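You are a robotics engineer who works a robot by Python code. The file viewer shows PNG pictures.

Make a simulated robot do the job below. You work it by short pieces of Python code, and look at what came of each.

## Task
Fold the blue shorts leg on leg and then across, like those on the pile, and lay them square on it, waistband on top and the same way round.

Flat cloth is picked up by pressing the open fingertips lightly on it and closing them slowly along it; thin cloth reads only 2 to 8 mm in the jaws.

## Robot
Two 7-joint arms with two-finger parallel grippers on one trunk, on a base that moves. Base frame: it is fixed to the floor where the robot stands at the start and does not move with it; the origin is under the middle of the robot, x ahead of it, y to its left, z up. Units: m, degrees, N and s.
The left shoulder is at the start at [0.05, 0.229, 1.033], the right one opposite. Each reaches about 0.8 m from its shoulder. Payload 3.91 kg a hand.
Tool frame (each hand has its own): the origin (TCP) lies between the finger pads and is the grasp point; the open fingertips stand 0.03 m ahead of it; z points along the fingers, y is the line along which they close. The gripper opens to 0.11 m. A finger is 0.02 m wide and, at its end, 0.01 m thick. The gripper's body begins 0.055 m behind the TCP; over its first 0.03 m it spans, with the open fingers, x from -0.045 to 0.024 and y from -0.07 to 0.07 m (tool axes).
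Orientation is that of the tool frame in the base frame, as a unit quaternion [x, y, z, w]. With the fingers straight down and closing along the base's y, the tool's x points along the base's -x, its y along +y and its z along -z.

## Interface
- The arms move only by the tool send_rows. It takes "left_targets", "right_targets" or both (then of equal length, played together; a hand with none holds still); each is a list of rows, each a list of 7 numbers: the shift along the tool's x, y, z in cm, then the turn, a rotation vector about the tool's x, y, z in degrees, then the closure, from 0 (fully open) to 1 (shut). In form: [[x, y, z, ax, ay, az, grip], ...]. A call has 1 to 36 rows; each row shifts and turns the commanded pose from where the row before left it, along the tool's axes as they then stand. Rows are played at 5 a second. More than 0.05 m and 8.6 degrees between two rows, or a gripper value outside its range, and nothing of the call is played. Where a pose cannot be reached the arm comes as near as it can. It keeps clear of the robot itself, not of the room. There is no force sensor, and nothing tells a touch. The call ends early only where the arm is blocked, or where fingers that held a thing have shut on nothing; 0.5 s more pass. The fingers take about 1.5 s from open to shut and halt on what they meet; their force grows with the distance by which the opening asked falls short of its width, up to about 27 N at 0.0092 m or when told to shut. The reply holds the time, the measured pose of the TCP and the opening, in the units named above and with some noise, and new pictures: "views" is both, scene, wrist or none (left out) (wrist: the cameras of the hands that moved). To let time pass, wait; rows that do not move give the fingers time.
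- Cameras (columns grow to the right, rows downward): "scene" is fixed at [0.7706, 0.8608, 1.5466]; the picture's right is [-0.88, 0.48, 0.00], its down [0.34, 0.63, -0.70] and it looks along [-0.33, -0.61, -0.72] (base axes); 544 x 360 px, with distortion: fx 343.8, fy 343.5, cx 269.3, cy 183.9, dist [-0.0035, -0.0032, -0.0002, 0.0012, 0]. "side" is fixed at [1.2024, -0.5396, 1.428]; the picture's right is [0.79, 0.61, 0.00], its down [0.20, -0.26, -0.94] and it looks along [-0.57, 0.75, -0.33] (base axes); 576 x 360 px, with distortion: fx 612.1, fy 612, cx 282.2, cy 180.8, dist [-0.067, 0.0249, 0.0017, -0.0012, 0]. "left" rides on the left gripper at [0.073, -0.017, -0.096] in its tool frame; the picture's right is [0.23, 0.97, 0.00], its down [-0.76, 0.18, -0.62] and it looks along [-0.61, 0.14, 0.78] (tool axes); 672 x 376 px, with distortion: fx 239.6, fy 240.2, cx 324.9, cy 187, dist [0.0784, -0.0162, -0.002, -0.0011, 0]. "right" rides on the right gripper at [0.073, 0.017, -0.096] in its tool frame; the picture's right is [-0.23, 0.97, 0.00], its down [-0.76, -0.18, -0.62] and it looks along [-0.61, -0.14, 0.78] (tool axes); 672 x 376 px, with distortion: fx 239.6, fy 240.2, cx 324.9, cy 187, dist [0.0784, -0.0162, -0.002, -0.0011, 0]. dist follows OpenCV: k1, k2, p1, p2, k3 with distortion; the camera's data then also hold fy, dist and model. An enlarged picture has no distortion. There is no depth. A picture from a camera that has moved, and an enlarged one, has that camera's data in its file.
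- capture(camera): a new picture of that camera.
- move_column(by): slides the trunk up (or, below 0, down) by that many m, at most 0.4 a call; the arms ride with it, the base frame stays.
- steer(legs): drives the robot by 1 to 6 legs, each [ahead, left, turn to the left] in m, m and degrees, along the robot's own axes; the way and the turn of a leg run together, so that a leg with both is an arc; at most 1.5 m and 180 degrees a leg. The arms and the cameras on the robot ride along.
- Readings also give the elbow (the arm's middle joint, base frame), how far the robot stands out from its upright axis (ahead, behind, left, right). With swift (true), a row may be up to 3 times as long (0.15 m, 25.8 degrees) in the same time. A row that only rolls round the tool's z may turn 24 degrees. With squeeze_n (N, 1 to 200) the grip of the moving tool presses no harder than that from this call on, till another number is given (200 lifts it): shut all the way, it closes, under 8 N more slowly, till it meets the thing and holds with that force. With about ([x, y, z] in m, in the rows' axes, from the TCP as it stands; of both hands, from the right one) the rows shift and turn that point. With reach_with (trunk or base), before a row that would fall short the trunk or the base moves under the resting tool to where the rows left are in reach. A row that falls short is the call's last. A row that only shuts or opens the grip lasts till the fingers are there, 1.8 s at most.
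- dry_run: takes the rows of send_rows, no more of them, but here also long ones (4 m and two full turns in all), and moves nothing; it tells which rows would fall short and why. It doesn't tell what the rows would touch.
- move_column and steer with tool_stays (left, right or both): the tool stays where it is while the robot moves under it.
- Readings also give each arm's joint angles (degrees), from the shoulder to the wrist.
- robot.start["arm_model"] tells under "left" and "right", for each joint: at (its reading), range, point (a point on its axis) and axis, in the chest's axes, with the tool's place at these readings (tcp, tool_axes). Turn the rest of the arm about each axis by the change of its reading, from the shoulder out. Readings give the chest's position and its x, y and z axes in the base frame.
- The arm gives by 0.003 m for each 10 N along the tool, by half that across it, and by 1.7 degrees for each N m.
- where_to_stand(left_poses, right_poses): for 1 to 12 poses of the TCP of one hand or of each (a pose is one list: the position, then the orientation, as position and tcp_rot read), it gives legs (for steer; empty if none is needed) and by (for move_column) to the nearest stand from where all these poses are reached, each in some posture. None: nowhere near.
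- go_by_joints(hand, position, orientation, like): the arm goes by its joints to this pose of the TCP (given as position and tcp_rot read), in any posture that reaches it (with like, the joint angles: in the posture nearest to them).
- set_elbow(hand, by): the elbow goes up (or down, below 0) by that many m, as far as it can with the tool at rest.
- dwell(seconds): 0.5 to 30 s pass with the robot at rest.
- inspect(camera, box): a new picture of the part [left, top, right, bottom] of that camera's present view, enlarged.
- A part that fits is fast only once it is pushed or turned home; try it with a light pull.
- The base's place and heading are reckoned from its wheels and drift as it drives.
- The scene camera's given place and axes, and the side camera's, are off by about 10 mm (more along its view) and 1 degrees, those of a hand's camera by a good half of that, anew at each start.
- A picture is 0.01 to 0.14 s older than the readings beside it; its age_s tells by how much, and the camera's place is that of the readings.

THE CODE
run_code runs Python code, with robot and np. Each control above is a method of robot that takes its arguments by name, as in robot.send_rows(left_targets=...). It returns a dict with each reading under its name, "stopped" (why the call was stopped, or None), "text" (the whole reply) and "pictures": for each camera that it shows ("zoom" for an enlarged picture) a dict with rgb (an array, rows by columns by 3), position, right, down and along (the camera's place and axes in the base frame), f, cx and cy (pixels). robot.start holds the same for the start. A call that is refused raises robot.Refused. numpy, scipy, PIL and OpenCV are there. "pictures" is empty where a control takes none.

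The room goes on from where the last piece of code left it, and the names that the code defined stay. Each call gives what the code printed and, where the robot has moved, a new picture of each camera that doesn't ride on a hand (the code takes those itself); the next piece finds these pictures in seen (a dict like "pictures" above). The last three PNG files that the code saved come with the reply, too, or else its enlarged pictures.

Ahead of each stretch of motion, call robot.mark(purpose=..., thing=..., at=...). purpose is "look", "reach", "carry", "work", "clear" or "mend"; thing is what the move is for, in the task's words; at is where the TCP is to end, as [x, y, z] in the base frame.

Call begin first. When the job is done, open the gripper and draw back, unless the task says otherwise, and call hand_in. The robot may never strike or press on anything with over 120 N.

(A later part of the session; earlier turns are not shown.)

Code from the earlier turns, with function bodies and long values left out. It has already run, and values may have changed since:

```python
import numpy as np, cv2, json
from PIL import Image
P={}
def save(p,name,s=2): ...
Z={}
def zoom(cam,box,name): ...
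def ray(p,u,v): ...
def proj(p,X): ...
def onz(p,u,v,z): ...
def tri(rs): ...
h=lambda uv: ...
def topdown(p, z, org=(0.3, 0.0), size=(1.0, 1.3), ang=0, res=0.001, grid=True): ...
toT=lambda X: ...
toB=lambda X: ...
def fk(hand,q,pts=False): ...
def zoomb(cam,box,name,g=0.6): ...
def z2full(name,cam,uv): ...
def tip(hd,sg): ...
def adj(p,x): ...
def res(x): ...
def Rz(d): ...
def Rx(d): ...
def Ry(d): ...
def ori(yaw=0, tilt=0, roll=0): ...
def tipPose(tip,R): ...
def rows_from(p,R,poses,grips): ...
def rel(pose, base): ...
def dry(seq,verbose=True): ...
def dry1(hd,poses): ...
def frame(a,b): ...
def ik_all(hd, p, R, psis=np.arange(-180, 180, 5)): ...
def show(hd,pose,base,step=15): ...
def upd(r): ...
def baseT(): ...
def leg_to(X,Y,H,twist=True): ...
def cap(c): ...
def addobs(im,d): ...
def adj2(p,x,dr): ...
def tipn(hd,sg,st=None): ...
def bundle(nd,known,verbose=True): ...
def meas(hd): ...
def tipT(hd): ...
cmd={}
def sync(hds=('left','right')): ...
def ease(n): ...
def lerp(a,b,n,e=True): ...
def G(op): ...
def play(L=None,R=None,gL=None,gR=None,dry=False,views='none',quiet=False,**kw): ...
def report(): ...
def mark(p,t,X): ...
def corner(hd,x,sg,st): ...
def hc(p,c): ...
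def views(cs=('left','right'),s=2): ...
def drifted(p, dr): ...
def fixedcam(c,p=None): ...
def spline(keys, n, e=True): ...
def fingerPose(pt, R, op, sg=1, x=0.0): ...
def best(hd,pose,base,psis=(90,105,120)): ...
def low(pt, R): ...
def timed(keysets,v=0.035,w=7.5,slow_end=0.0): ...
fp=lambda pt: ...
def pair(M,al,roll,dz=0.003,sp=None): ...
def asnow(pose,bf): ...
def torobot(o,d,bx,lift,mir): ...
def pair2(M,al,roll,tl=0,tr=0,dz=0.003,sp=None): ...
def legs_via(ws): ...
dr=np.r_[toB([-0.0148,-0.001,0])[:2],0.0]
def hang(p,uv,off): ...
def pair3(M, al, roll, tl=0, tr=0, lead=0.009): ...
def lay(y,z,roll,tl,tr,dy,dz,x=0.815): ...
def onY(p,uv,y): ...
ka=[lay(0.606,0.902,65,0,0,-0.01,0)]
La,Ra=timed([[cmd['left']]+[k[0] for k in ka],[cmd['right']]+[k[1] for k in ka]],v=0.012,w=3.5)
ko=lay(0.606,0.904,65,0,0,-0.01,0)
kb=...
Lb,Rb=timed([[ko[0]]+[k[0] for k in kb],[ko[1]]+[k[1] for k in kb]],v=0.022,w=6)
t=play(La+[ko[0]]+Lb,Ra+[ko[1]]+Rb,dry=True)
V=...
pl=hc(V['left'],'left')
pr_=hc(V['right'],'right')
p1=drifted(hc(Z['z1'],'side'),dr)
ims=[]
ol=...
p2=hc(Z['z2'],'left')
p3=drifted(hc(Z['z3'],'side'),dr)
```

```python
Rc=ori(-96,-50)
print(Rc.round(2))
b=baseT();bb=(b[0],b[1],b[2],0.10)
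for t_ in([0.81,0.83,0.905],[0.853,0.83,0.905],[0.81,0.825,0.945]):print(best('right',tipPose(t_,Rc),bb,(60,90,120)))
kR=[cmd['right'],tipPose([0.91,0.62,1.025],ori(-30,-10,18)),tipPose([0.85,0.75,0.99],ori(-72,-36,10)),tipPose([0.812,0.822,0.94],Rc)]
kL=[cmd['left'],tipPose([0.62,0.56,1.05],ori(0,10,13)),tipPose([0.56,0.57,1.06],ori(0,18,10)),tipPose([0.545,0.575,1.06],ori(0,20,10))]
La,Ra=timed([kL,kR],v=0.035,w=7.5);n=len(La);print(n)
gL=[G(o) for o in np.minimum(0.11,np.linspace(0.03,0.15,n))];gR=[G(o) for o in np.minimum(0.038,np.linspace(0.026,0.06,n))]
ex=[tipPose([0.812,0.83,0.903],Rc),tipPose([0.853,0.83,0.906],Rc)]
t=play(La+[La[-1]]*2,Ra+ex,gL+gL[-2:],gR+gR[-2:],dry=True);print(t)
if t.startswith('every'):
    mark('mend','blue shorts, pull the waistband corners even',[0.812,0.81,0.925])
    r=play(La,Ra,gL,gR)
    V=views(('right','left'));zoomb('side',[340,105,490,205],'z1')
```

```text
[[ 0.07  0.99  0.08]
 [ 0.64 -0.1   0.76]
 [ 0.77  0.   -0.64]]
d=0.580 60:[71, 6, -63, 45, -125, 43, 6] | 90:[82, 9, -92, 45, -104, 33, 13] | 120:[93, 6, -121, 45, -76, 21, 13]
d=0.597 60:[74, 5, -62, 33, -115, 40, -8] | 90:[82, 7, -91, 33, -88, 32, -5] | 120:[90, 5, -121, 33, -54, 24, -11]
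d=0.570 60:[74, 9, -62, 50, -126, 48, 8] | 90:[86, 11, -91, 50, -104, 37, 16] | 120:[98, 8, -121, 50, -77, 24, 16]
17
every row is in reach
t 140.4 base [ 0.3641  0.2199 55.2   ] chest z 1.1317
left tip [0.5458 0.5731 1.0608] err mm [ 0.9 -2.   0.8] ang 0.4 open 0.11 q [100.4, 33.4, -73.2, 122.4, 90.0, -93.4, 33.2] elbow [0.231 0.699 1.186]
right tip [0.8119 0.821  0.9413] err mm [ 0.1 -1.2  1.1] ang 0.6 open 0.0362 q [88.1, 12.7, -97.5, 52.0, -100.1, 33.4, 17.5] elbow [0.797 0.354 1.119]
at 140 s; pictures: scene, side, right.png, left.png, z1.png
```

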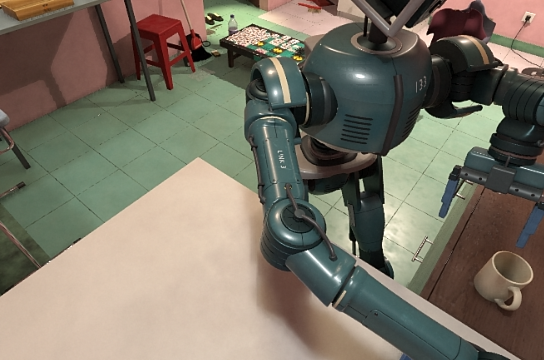

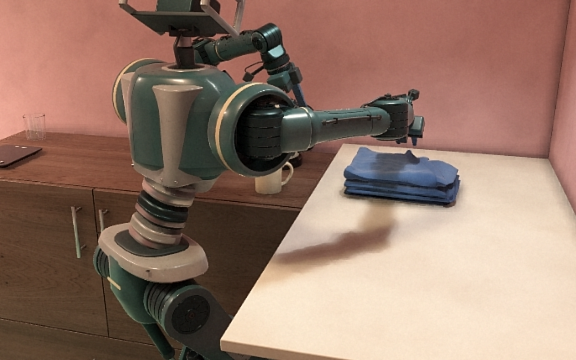

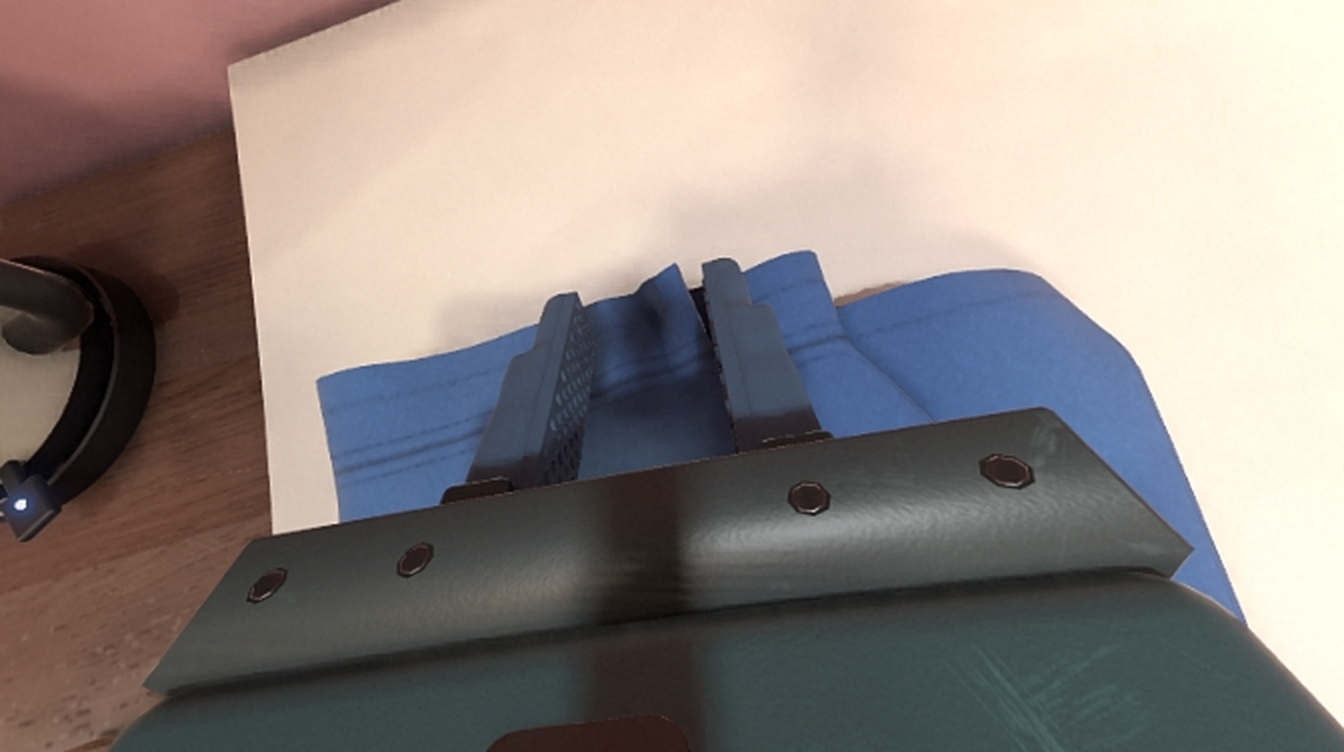

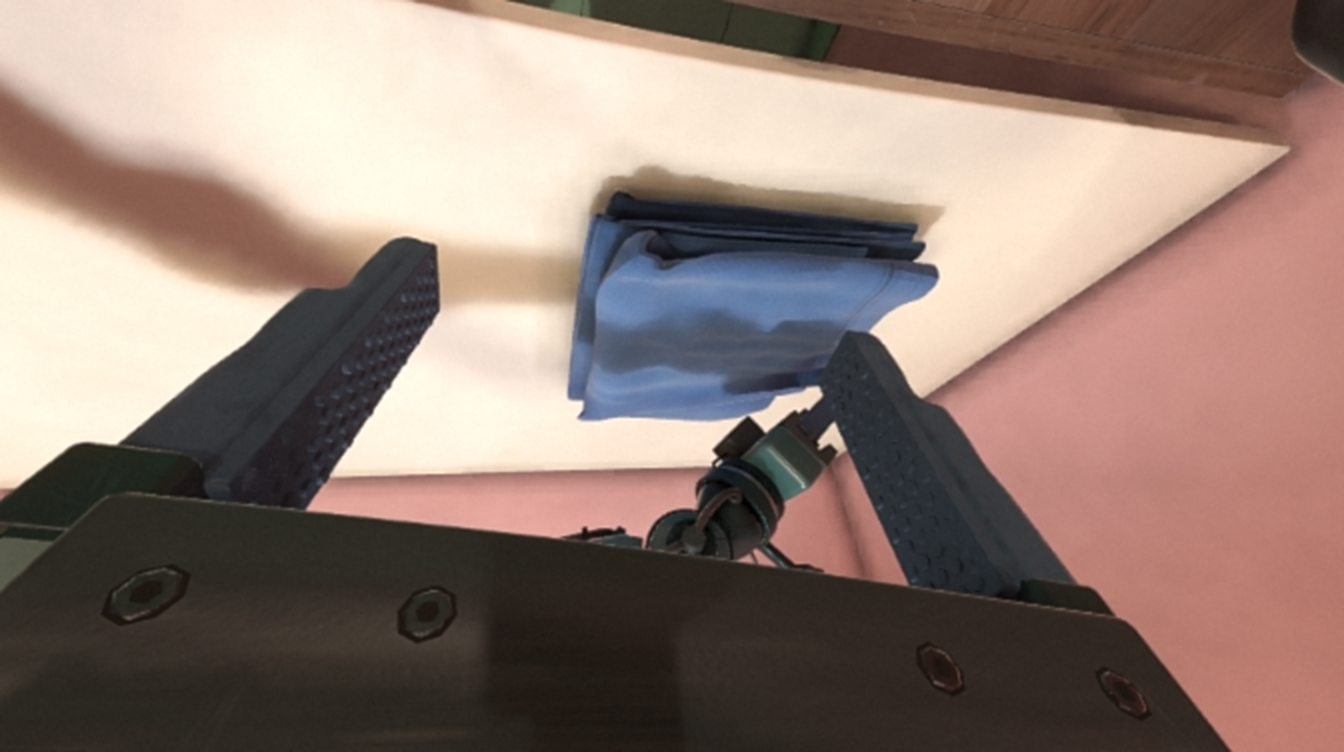

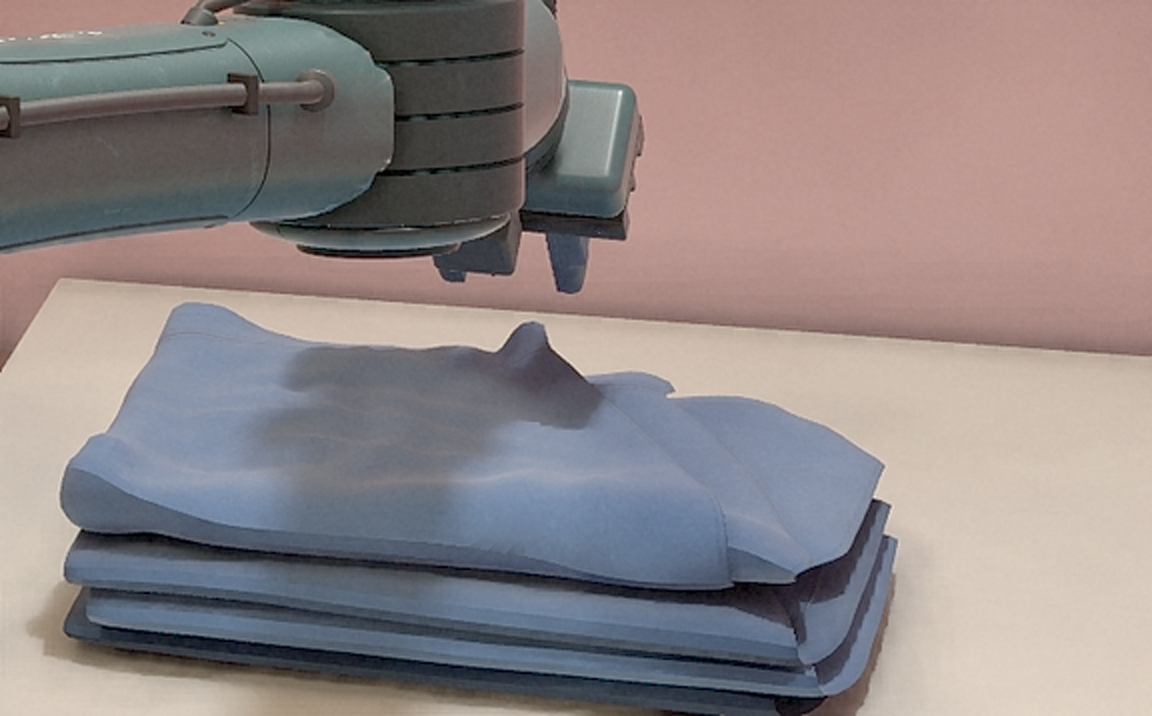

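```python
pr_=hc(V['right'],'right');p1=drifted(hc(Z['z1'],'side'),dr)
for nm,a,b_ in [('outer corner',(541,325),(677,264)),('inner corner',(674,391),(814,252)),('inner seam end',(665,397),(843,335)),('centre end',(176,308),(318,380)),('valley',(498,353),(632,294))]:
    X,e=tri([ray(p1,*h(a)),ray(pr_,*h(b_))]);print(nm,toT(X),np.round(e,4))
Image.fromarray(topdown(pr_,0.893,org=(0.62,0.66),size=(0.38,0.26),ang=22,res=0.0005)).save('a.png')
zoomb('right',[270,110,440,210],'z2')
```

```text
outer corner [0.8221 0.8449 0.9103] [0.0006 0.0006]
inner corner [0.8773 0.8421 0.8869] [0.0003 0.0003]
inner seam end [0.8746 0.8042 0.8955] [0.0006 0.0006]
centre end [0.6689 0.8452 0.9056] [0.0001 0.0001]
valley [0.8033 0.8447 0.8969] [0.0014 0.0014]
at 140 s; pictures: a.png, z2.png
```

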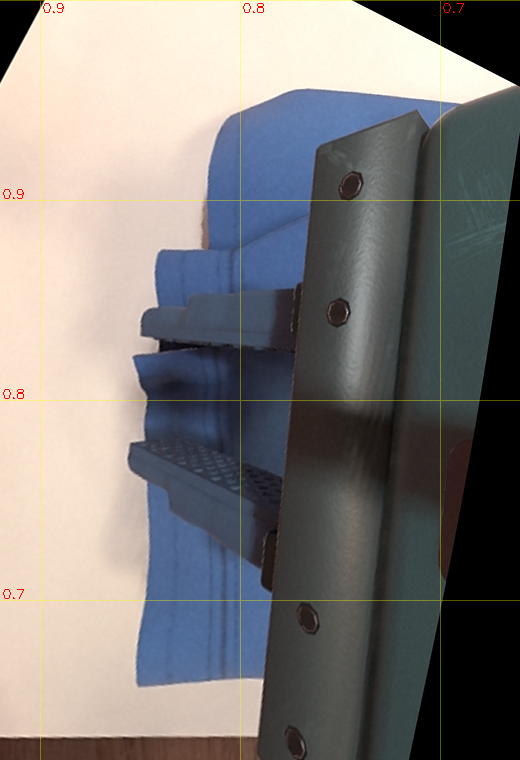

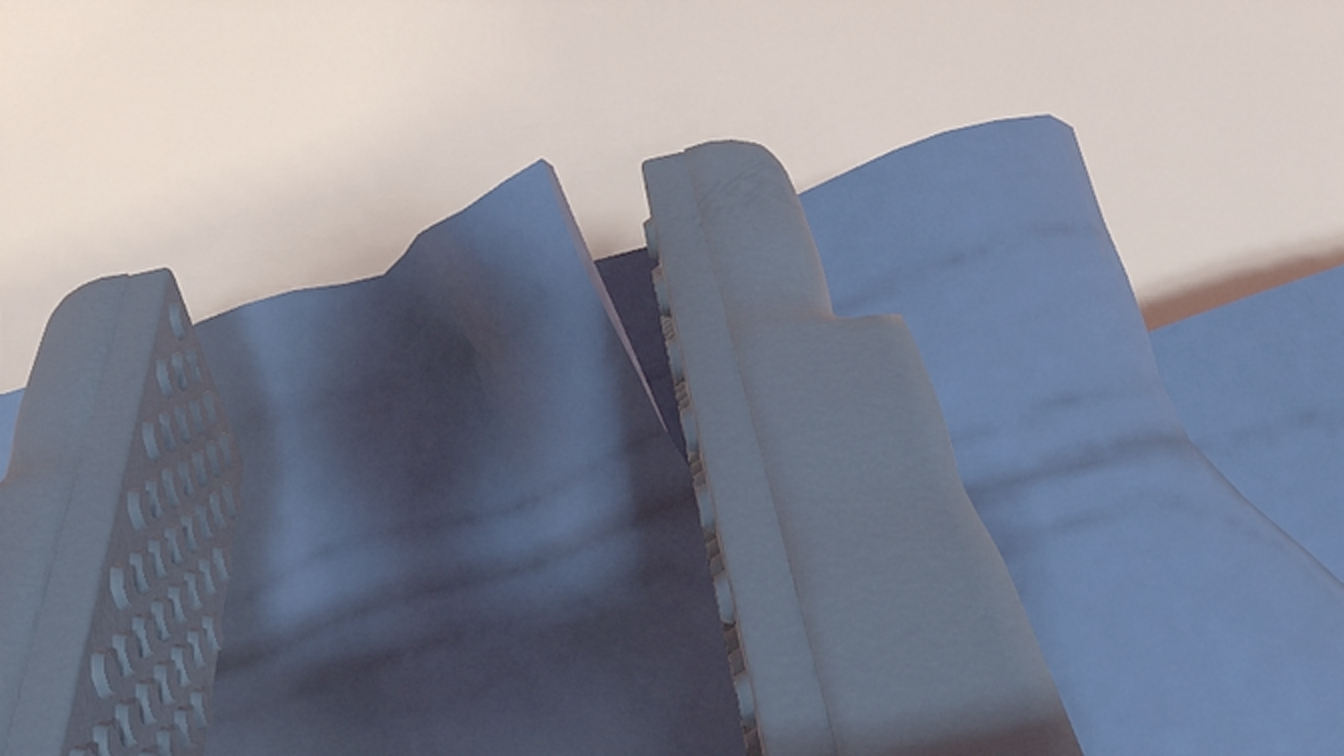

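```python
Ra=spline([cmd['right'],tipPose([0.8155,0.832,0.918],Rc),tipPose([0.8155,0.835,0.9015],Rc)],6)
Rb=[tipPose([x,0.835,0.9015],Rc) for x in(0.8175,0.8195,0.8215,0.823,0.824,0.824)]
g=[G(0.037)]*6+[G(0.031),G(0.025),G(0.019),G(0.013),1.0,1.0]
r=play(None,Ra+Rb,None,g)
V=views(('right',));zoomb('right',[270,110,440,210],'z2');zoomb('side',[340,105,490,205],'z1')
```

```text
t 143.0 base [ 0.3641  0.2199 55.2   ] chest z 1.1317
left tip [0.5457 0.573  1.0609] err mm [ 0.8 -2.   0.9] ang 0.4 open 0.11 q [100.4, 33.4, -73.2, 122.4, 90.0, -93.4, 33.2] elbow [0.231 0.699 1.186]
right tip [0.8241 0.8338 0.9026] err mm [ 0.2 -1.3  1. ] ang 0.3 open 0.0028 q [82.7, 7.5, -94.6, 39.6, -94.8, 31.0, 6.1] elbow [0.774 0.371 1.091]
at 143 s; pictures: scene, side, right.png, z2.png, z1.png
```

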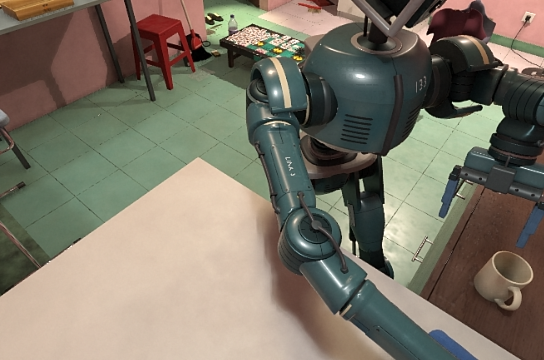

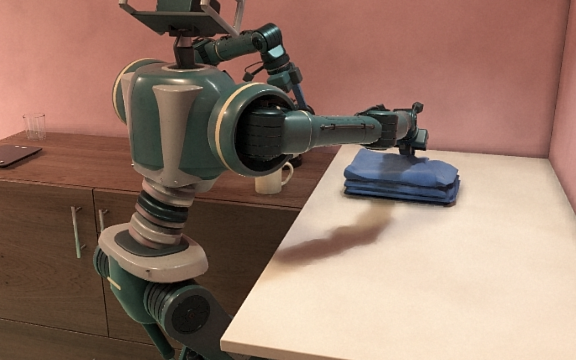

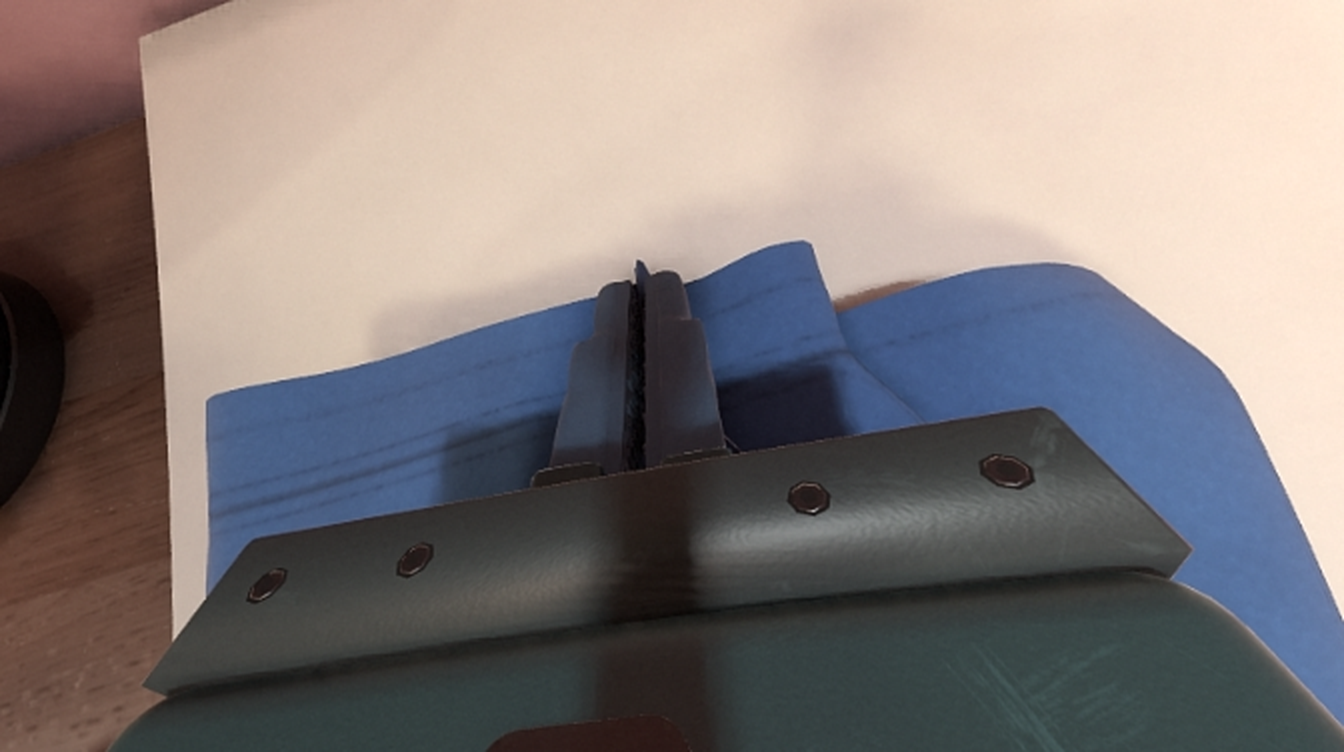

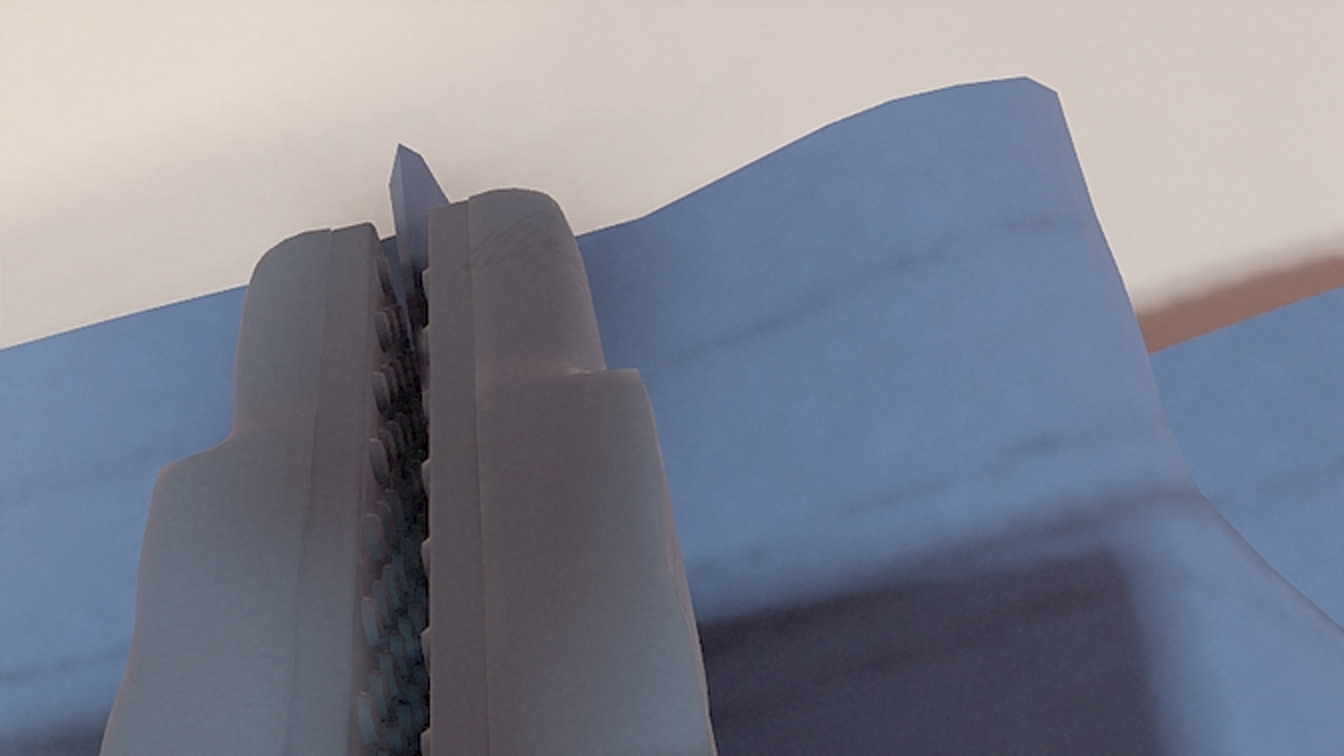

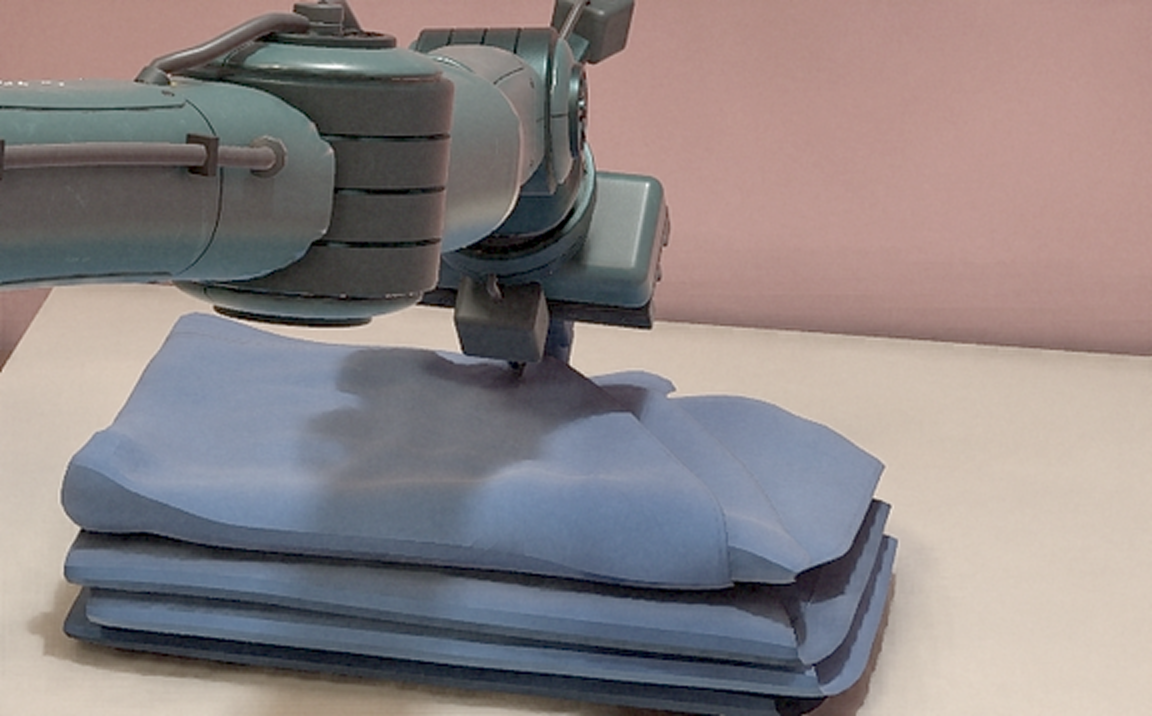

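```python
Rc2=ori(-100,-50)
Ra=spline([cmd['right'],tipPose([0.836,0.834,0.911],ori(-98,-50)),tipPose([0.853,0.832,0.908],Rc2)],9)
t=play(None,Ra,dry=True);print(t)
if t.startswith('every'):
    r=play(None,Ra)
    V=views(('right',));zoomb('side',[340,105,490,205],'z1')
    Image.fromarray(topdown(hc(V['right'],'right'),0.893,org=(0.62,0.66),size=(0.38,0.26),ang=22,res=0.0005)).save('a.png')
```

```text
every row is in reach
t 145.2 base [ 0.3641  0.2199 55.2   ] chest z 1.1317
left tip [0.5457 0.573  1.0609] err mm [ 0.8 -2.   0.9] ang 0.4 open 0.11 q [100.4, 33.4, -73.2, 122.4, 90.0, -93.4, 33.2] elbow [0.231 0.699 1.186]
right tip [0.8532 0.8307 0.9087] err mm [ 0.3 -1.4  0.6] ang 0.2 open 0.0028 q [83.4, 7.5, -94.6, 36.5, -95.3, 31.5, 7.7] elbow [0.774 0.371 1.094]
at 146 s; pictures: scene, side, right.png, z1.png, a.png
```

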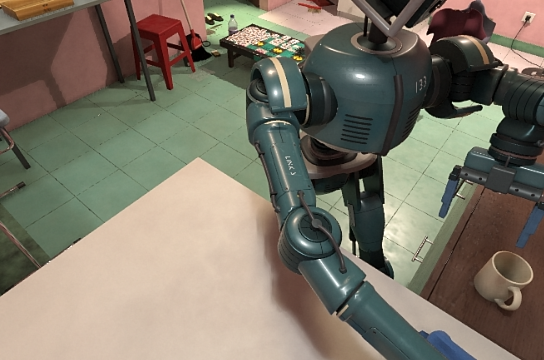

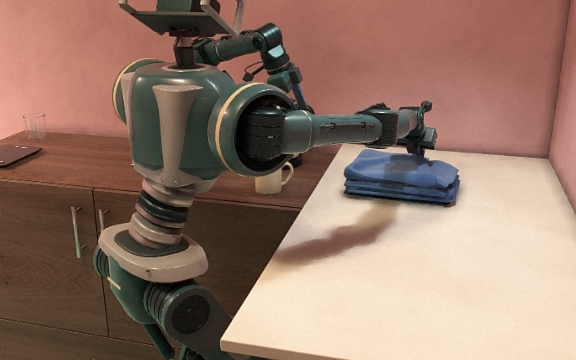

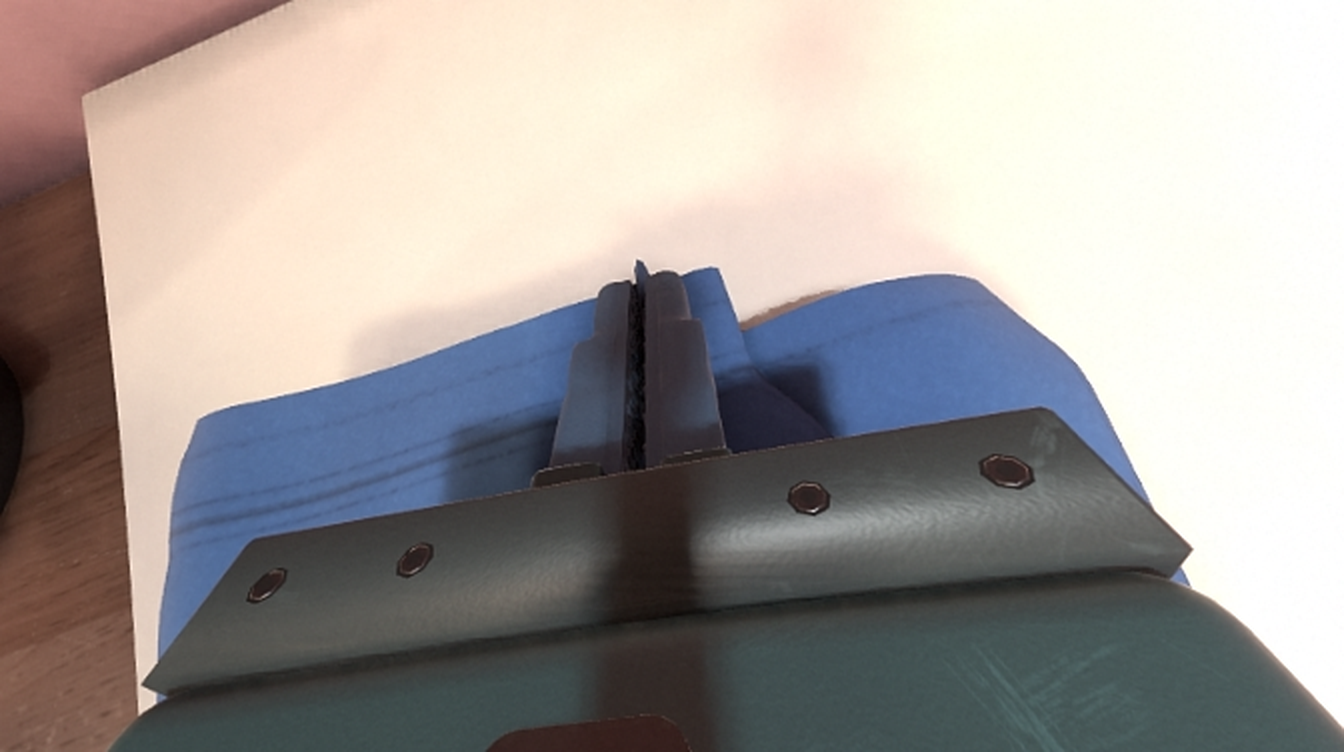

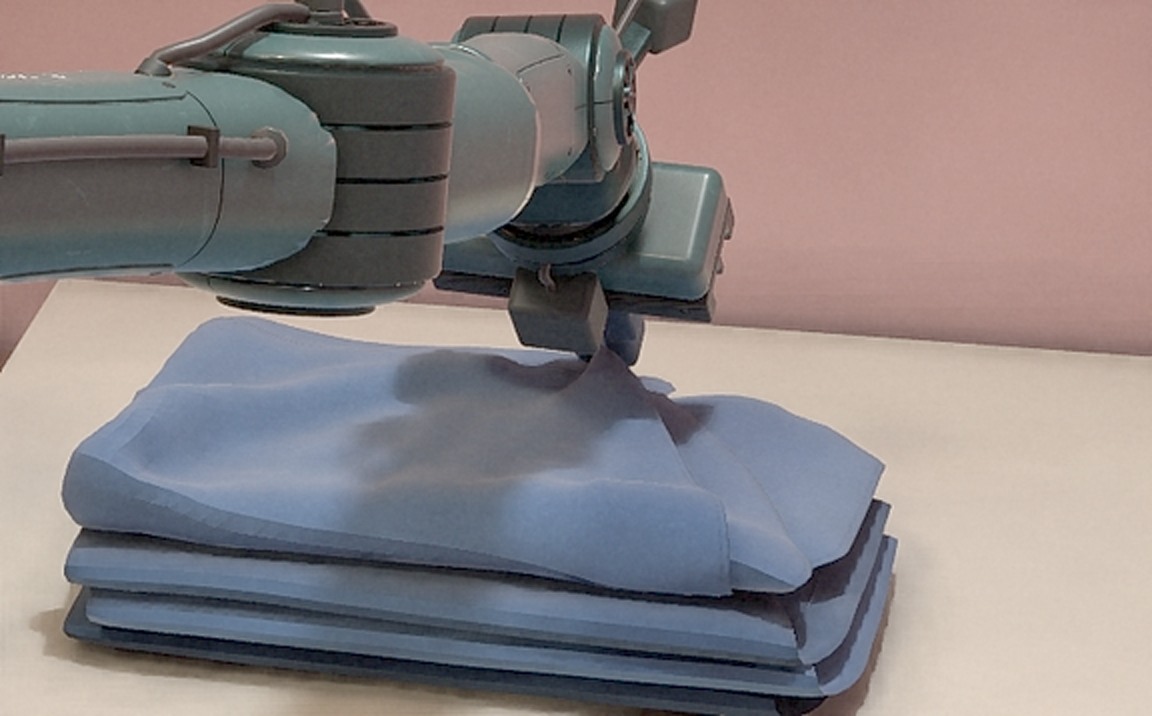

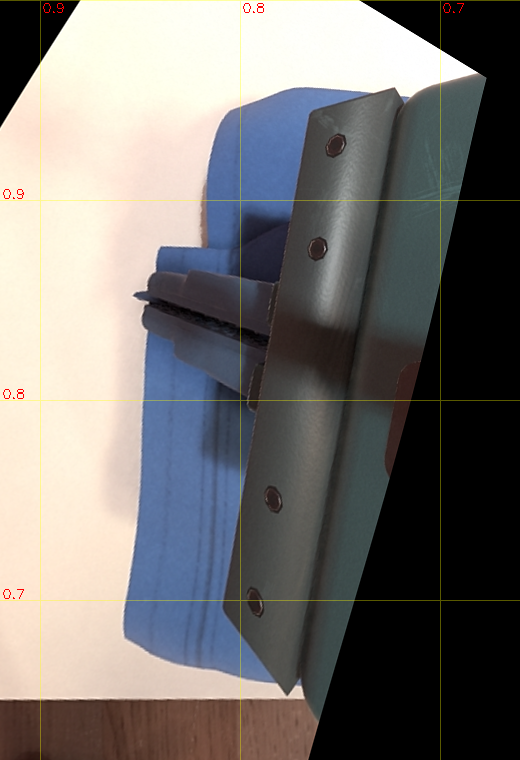

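```python
mark('clear','folded blue shorts on the pile',[0.86,0.55,1.09])
Ra=[tipPose([0.857,0.832,0.904],ori(-101,-50)),tipPose([0.863,0.832,0.9025],ori(-102,-50)),tipPose([0.869,0.832,0.902],ori(-103,-50)),tipPose([0.876,0.831,0.902],ori(-104,-50)),tipPose([0.884,0.83,0.904],ori(-105,-50))]
g=[G(0.014),G(0.022),G(0.026),G(0.026),G(0.026)]
Rb,=timed([[Ra[-1],tipPose([0.89,0.822,0.935],ori(-105,-49)),tipPose([0.885,0.73,1.01],ori(-103,-42)),tipPose([0.86,0.57,1.06],ori(-100,-30))]],v=0.035)
g+= [G(o) for o in np.minimum(0.11,np.r_[0.026,0.026,0.026,np.linspace(0.04,0.14,len(Rb)-3)])]
t=play(None,Ra+Rb,None,g,dry=True);print(t,len(Ra+Rb))
if t.startswith('every'):
    r=play(None,Ra+Rb,None,g)
    V=views(('left','right'));zoomb('side',[330,120,480,215],'z1')
```

```text
every row is in reach 17
t 149.6 base [ 0.3641  0.2199 55.2   ] chest z 1.1312
left tip [0.5458 0.5731 1.0608] err mm [ 0.9 -2.   0.8] ang 0.4 open 0.11 q [100.5, 33.4, -73.2, 122.3, 90.1, -93.5, 33.2] elbow [0.231 0.699 1.186]
right tip [0.8601 0.568  1.06  ] err mm [ 0.2 -2.1 -0.1] ang 0.2 open 0.1096 q [109.9, 50.5, -95.4, 96.7, -87.5, 70.3, 22.7] elbow [0.881 0.165 1.202]
at 150 s; pictures: scene, side, left.png, right.png, z1.png
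```

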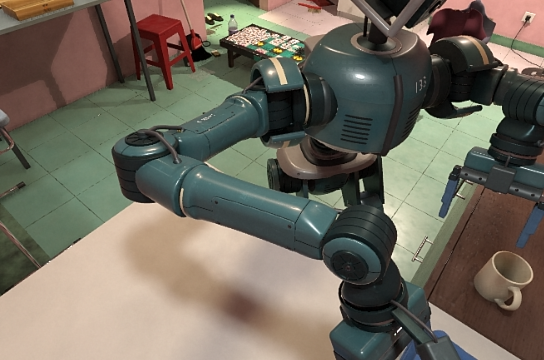

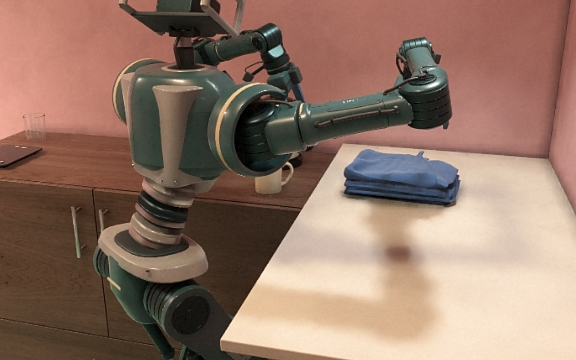

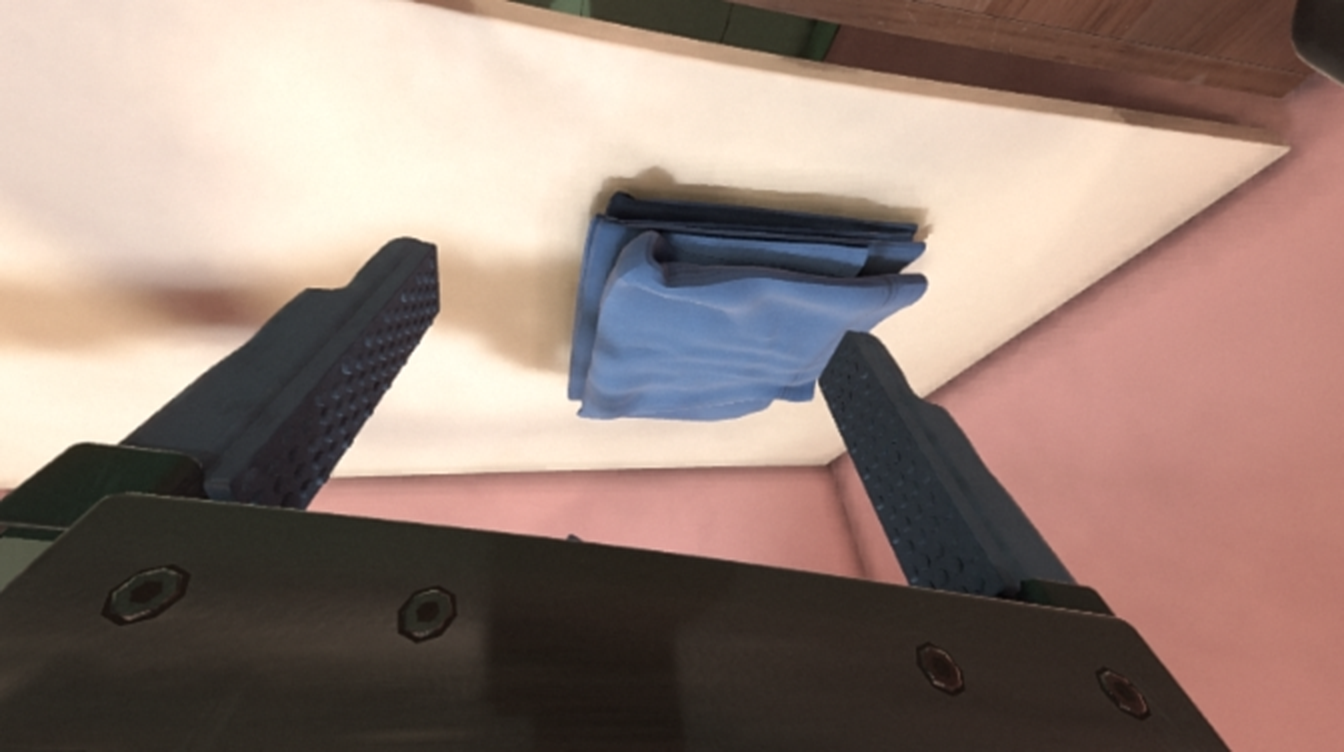

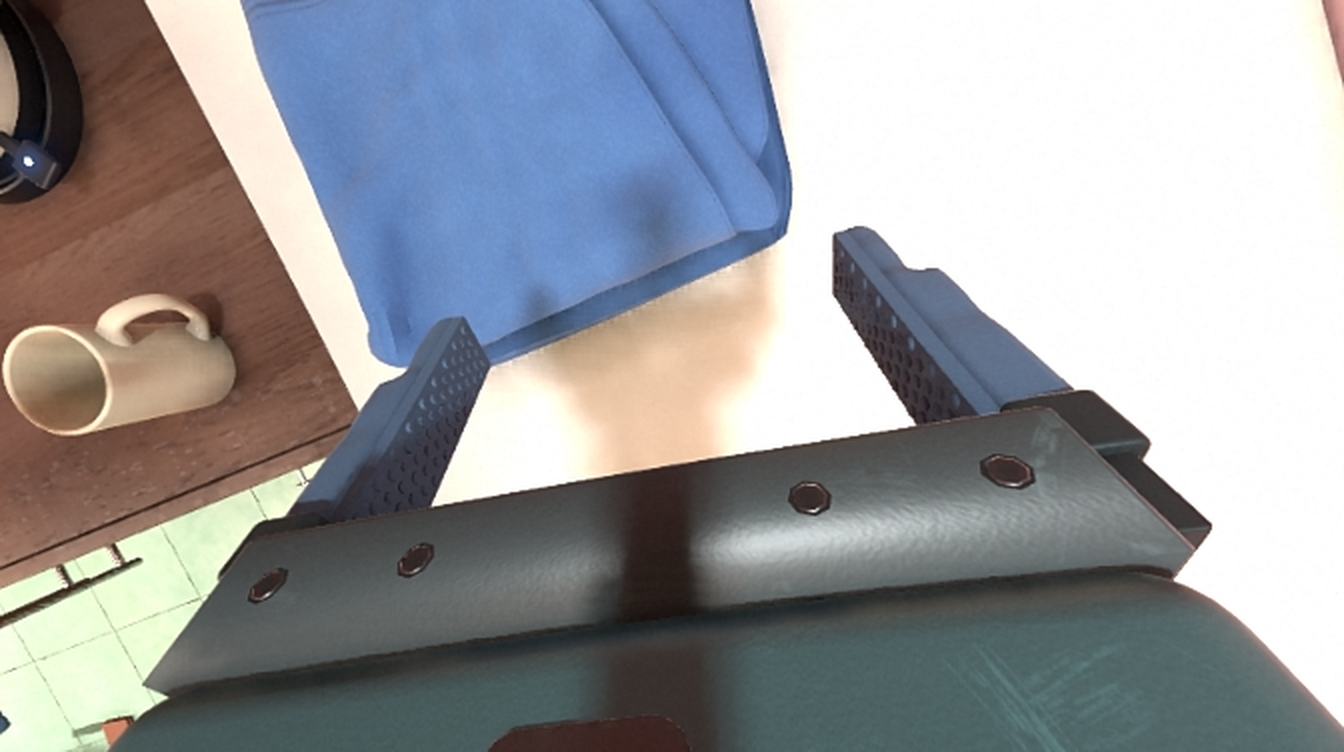

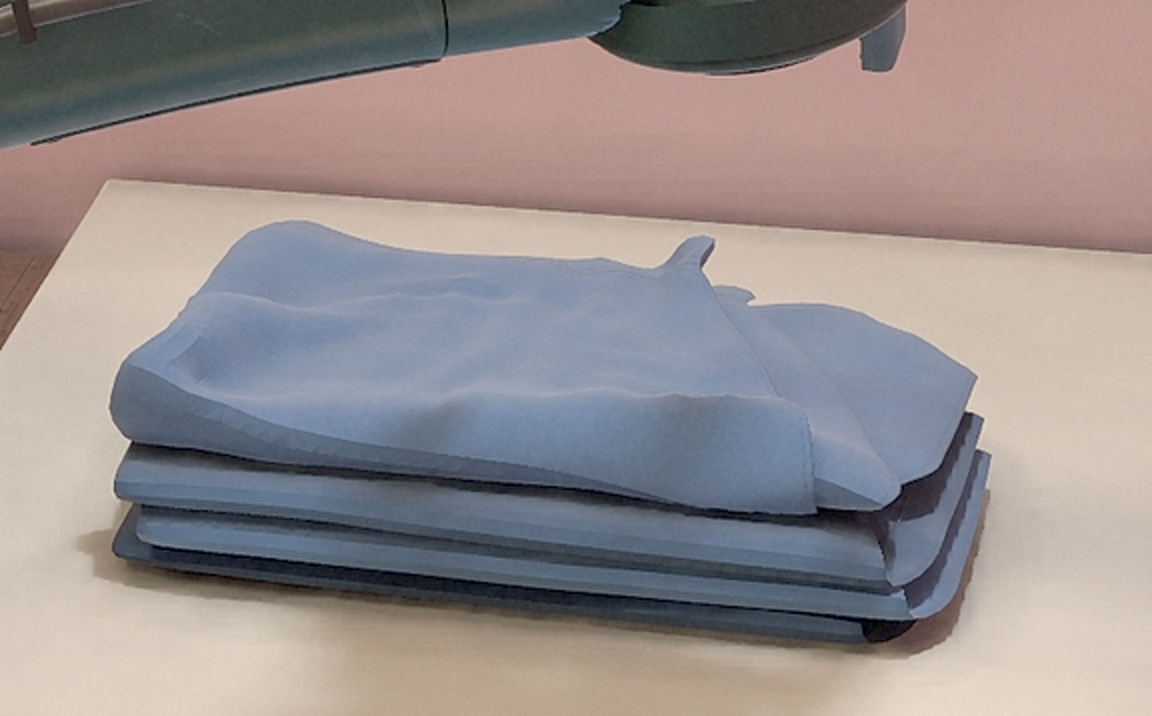

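```python
pl=hc(V['left'],'left');pr_=hc(V['right'],'right');p1=drifted(hc(Z['z1'],'side'),dr)
X,e=tri([ray(p1,*h((712,240))),ray(pl,*h((813,399)))]);print('top waist corner',toT(X),np.round(e,4))
print('top waist corner on Y=0.84',onY(p1,(712,240),0.84),'lower',onY(p1,(754,298),0.842))
im=topdown(pr_,0.895,org=(0.6,0.5),size=(0.42,0.42),ang=22,res=0.0006)
cv2.polylines(im,[np.c_[(0.92-ol[:,1])/0.0006,(1.02-ol[:,0])/0.0006].astype(np.int32)],True,(255,0,0),1);Image.fromarray(im).save('a.png')
zoomb('left',[270,85,480,220],'z2',0.7)
a=np.asarray(P['side']['rgb']);b_=np.asarray(cap('side')['rgb'])
Image.fromarray(cv2.resize(np.vstack([a[80:220,230:480],b_[80:220,230:480]]).astype(np.uint8),None,fx=3,fy=3,interpolation=cv2.INTER_CUBIC)).save('cmp.png')
```

```text
top waist corner [0.859  0.8472 0.908 ] [0.0002 0.0002]
top waist corner on Y=0.84 [0.8592 0.84   0.9099] lower [0.877 0.842 0.887]
at 150 s; pictures: a.png, z2.png, cmp.png
```

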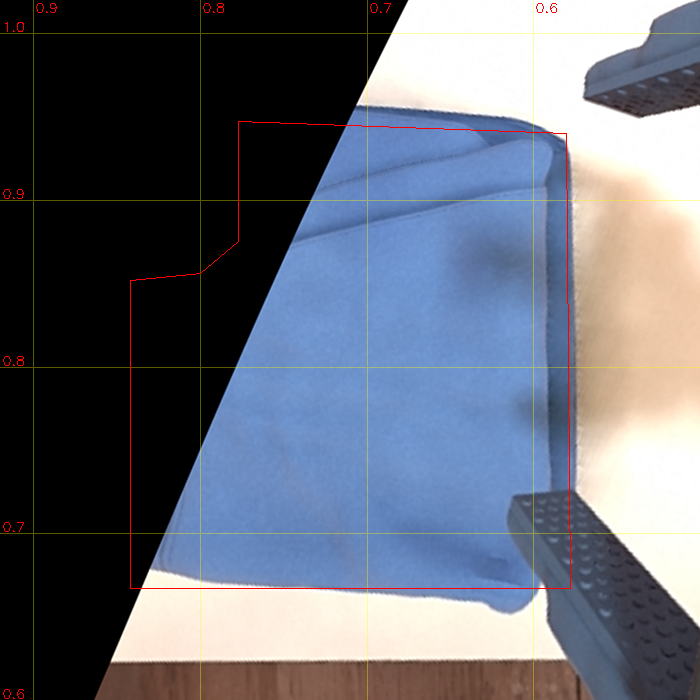

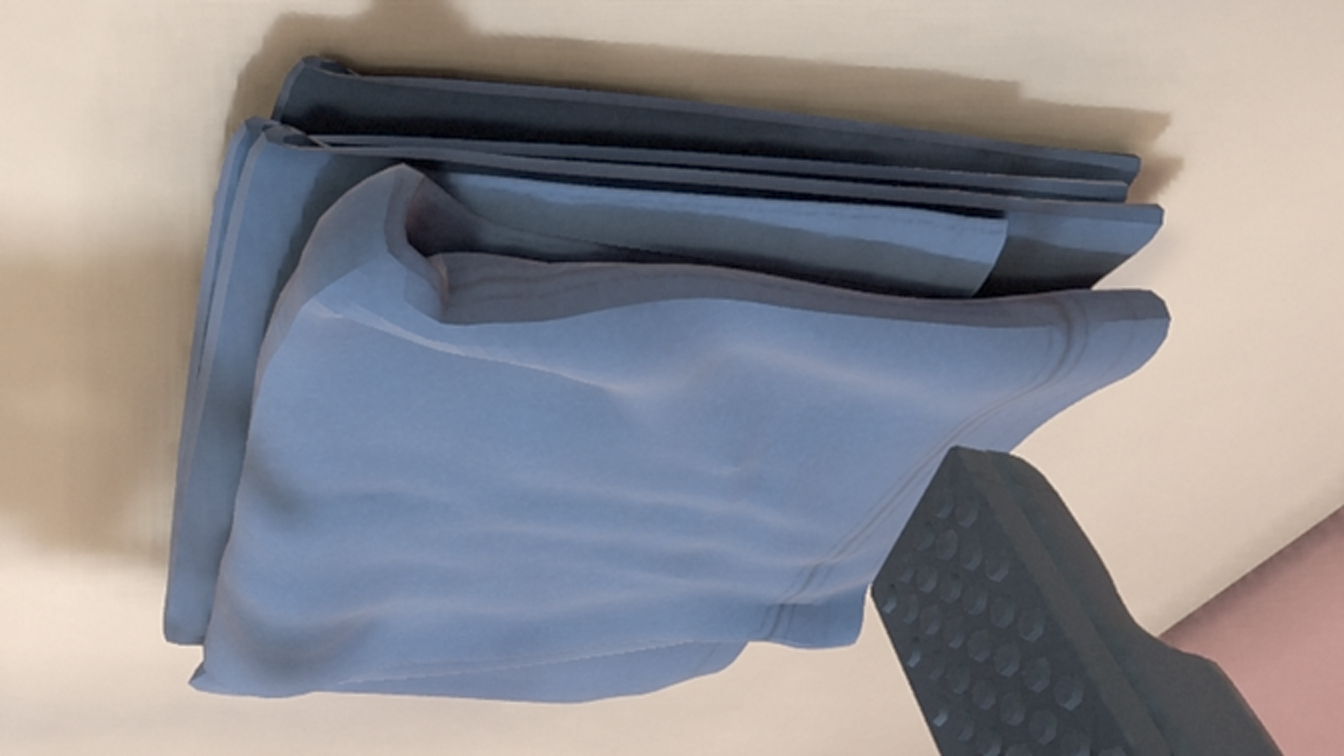

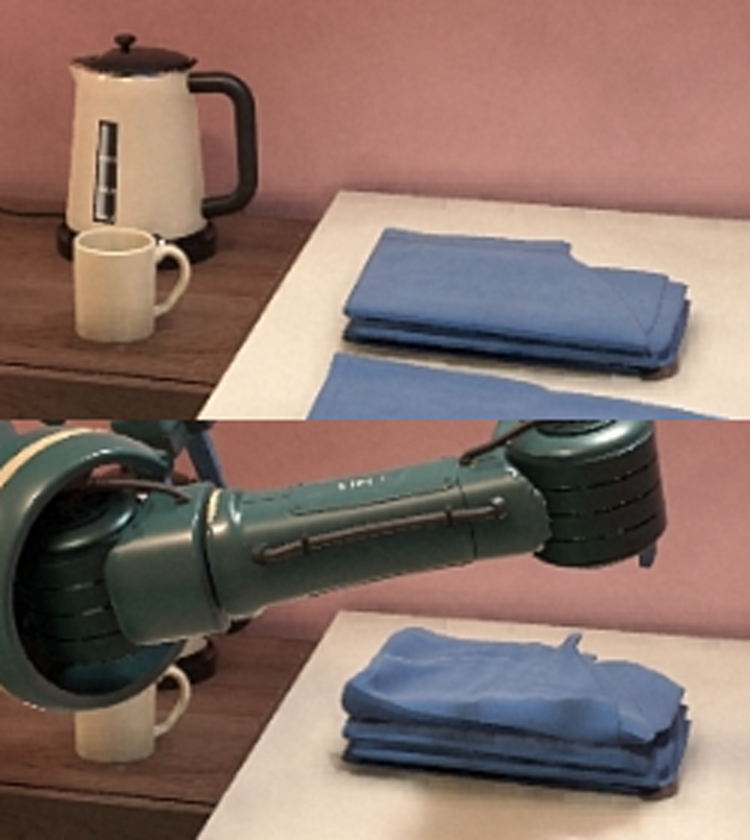

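Request:
hand_in()

```text
Handed in.
```

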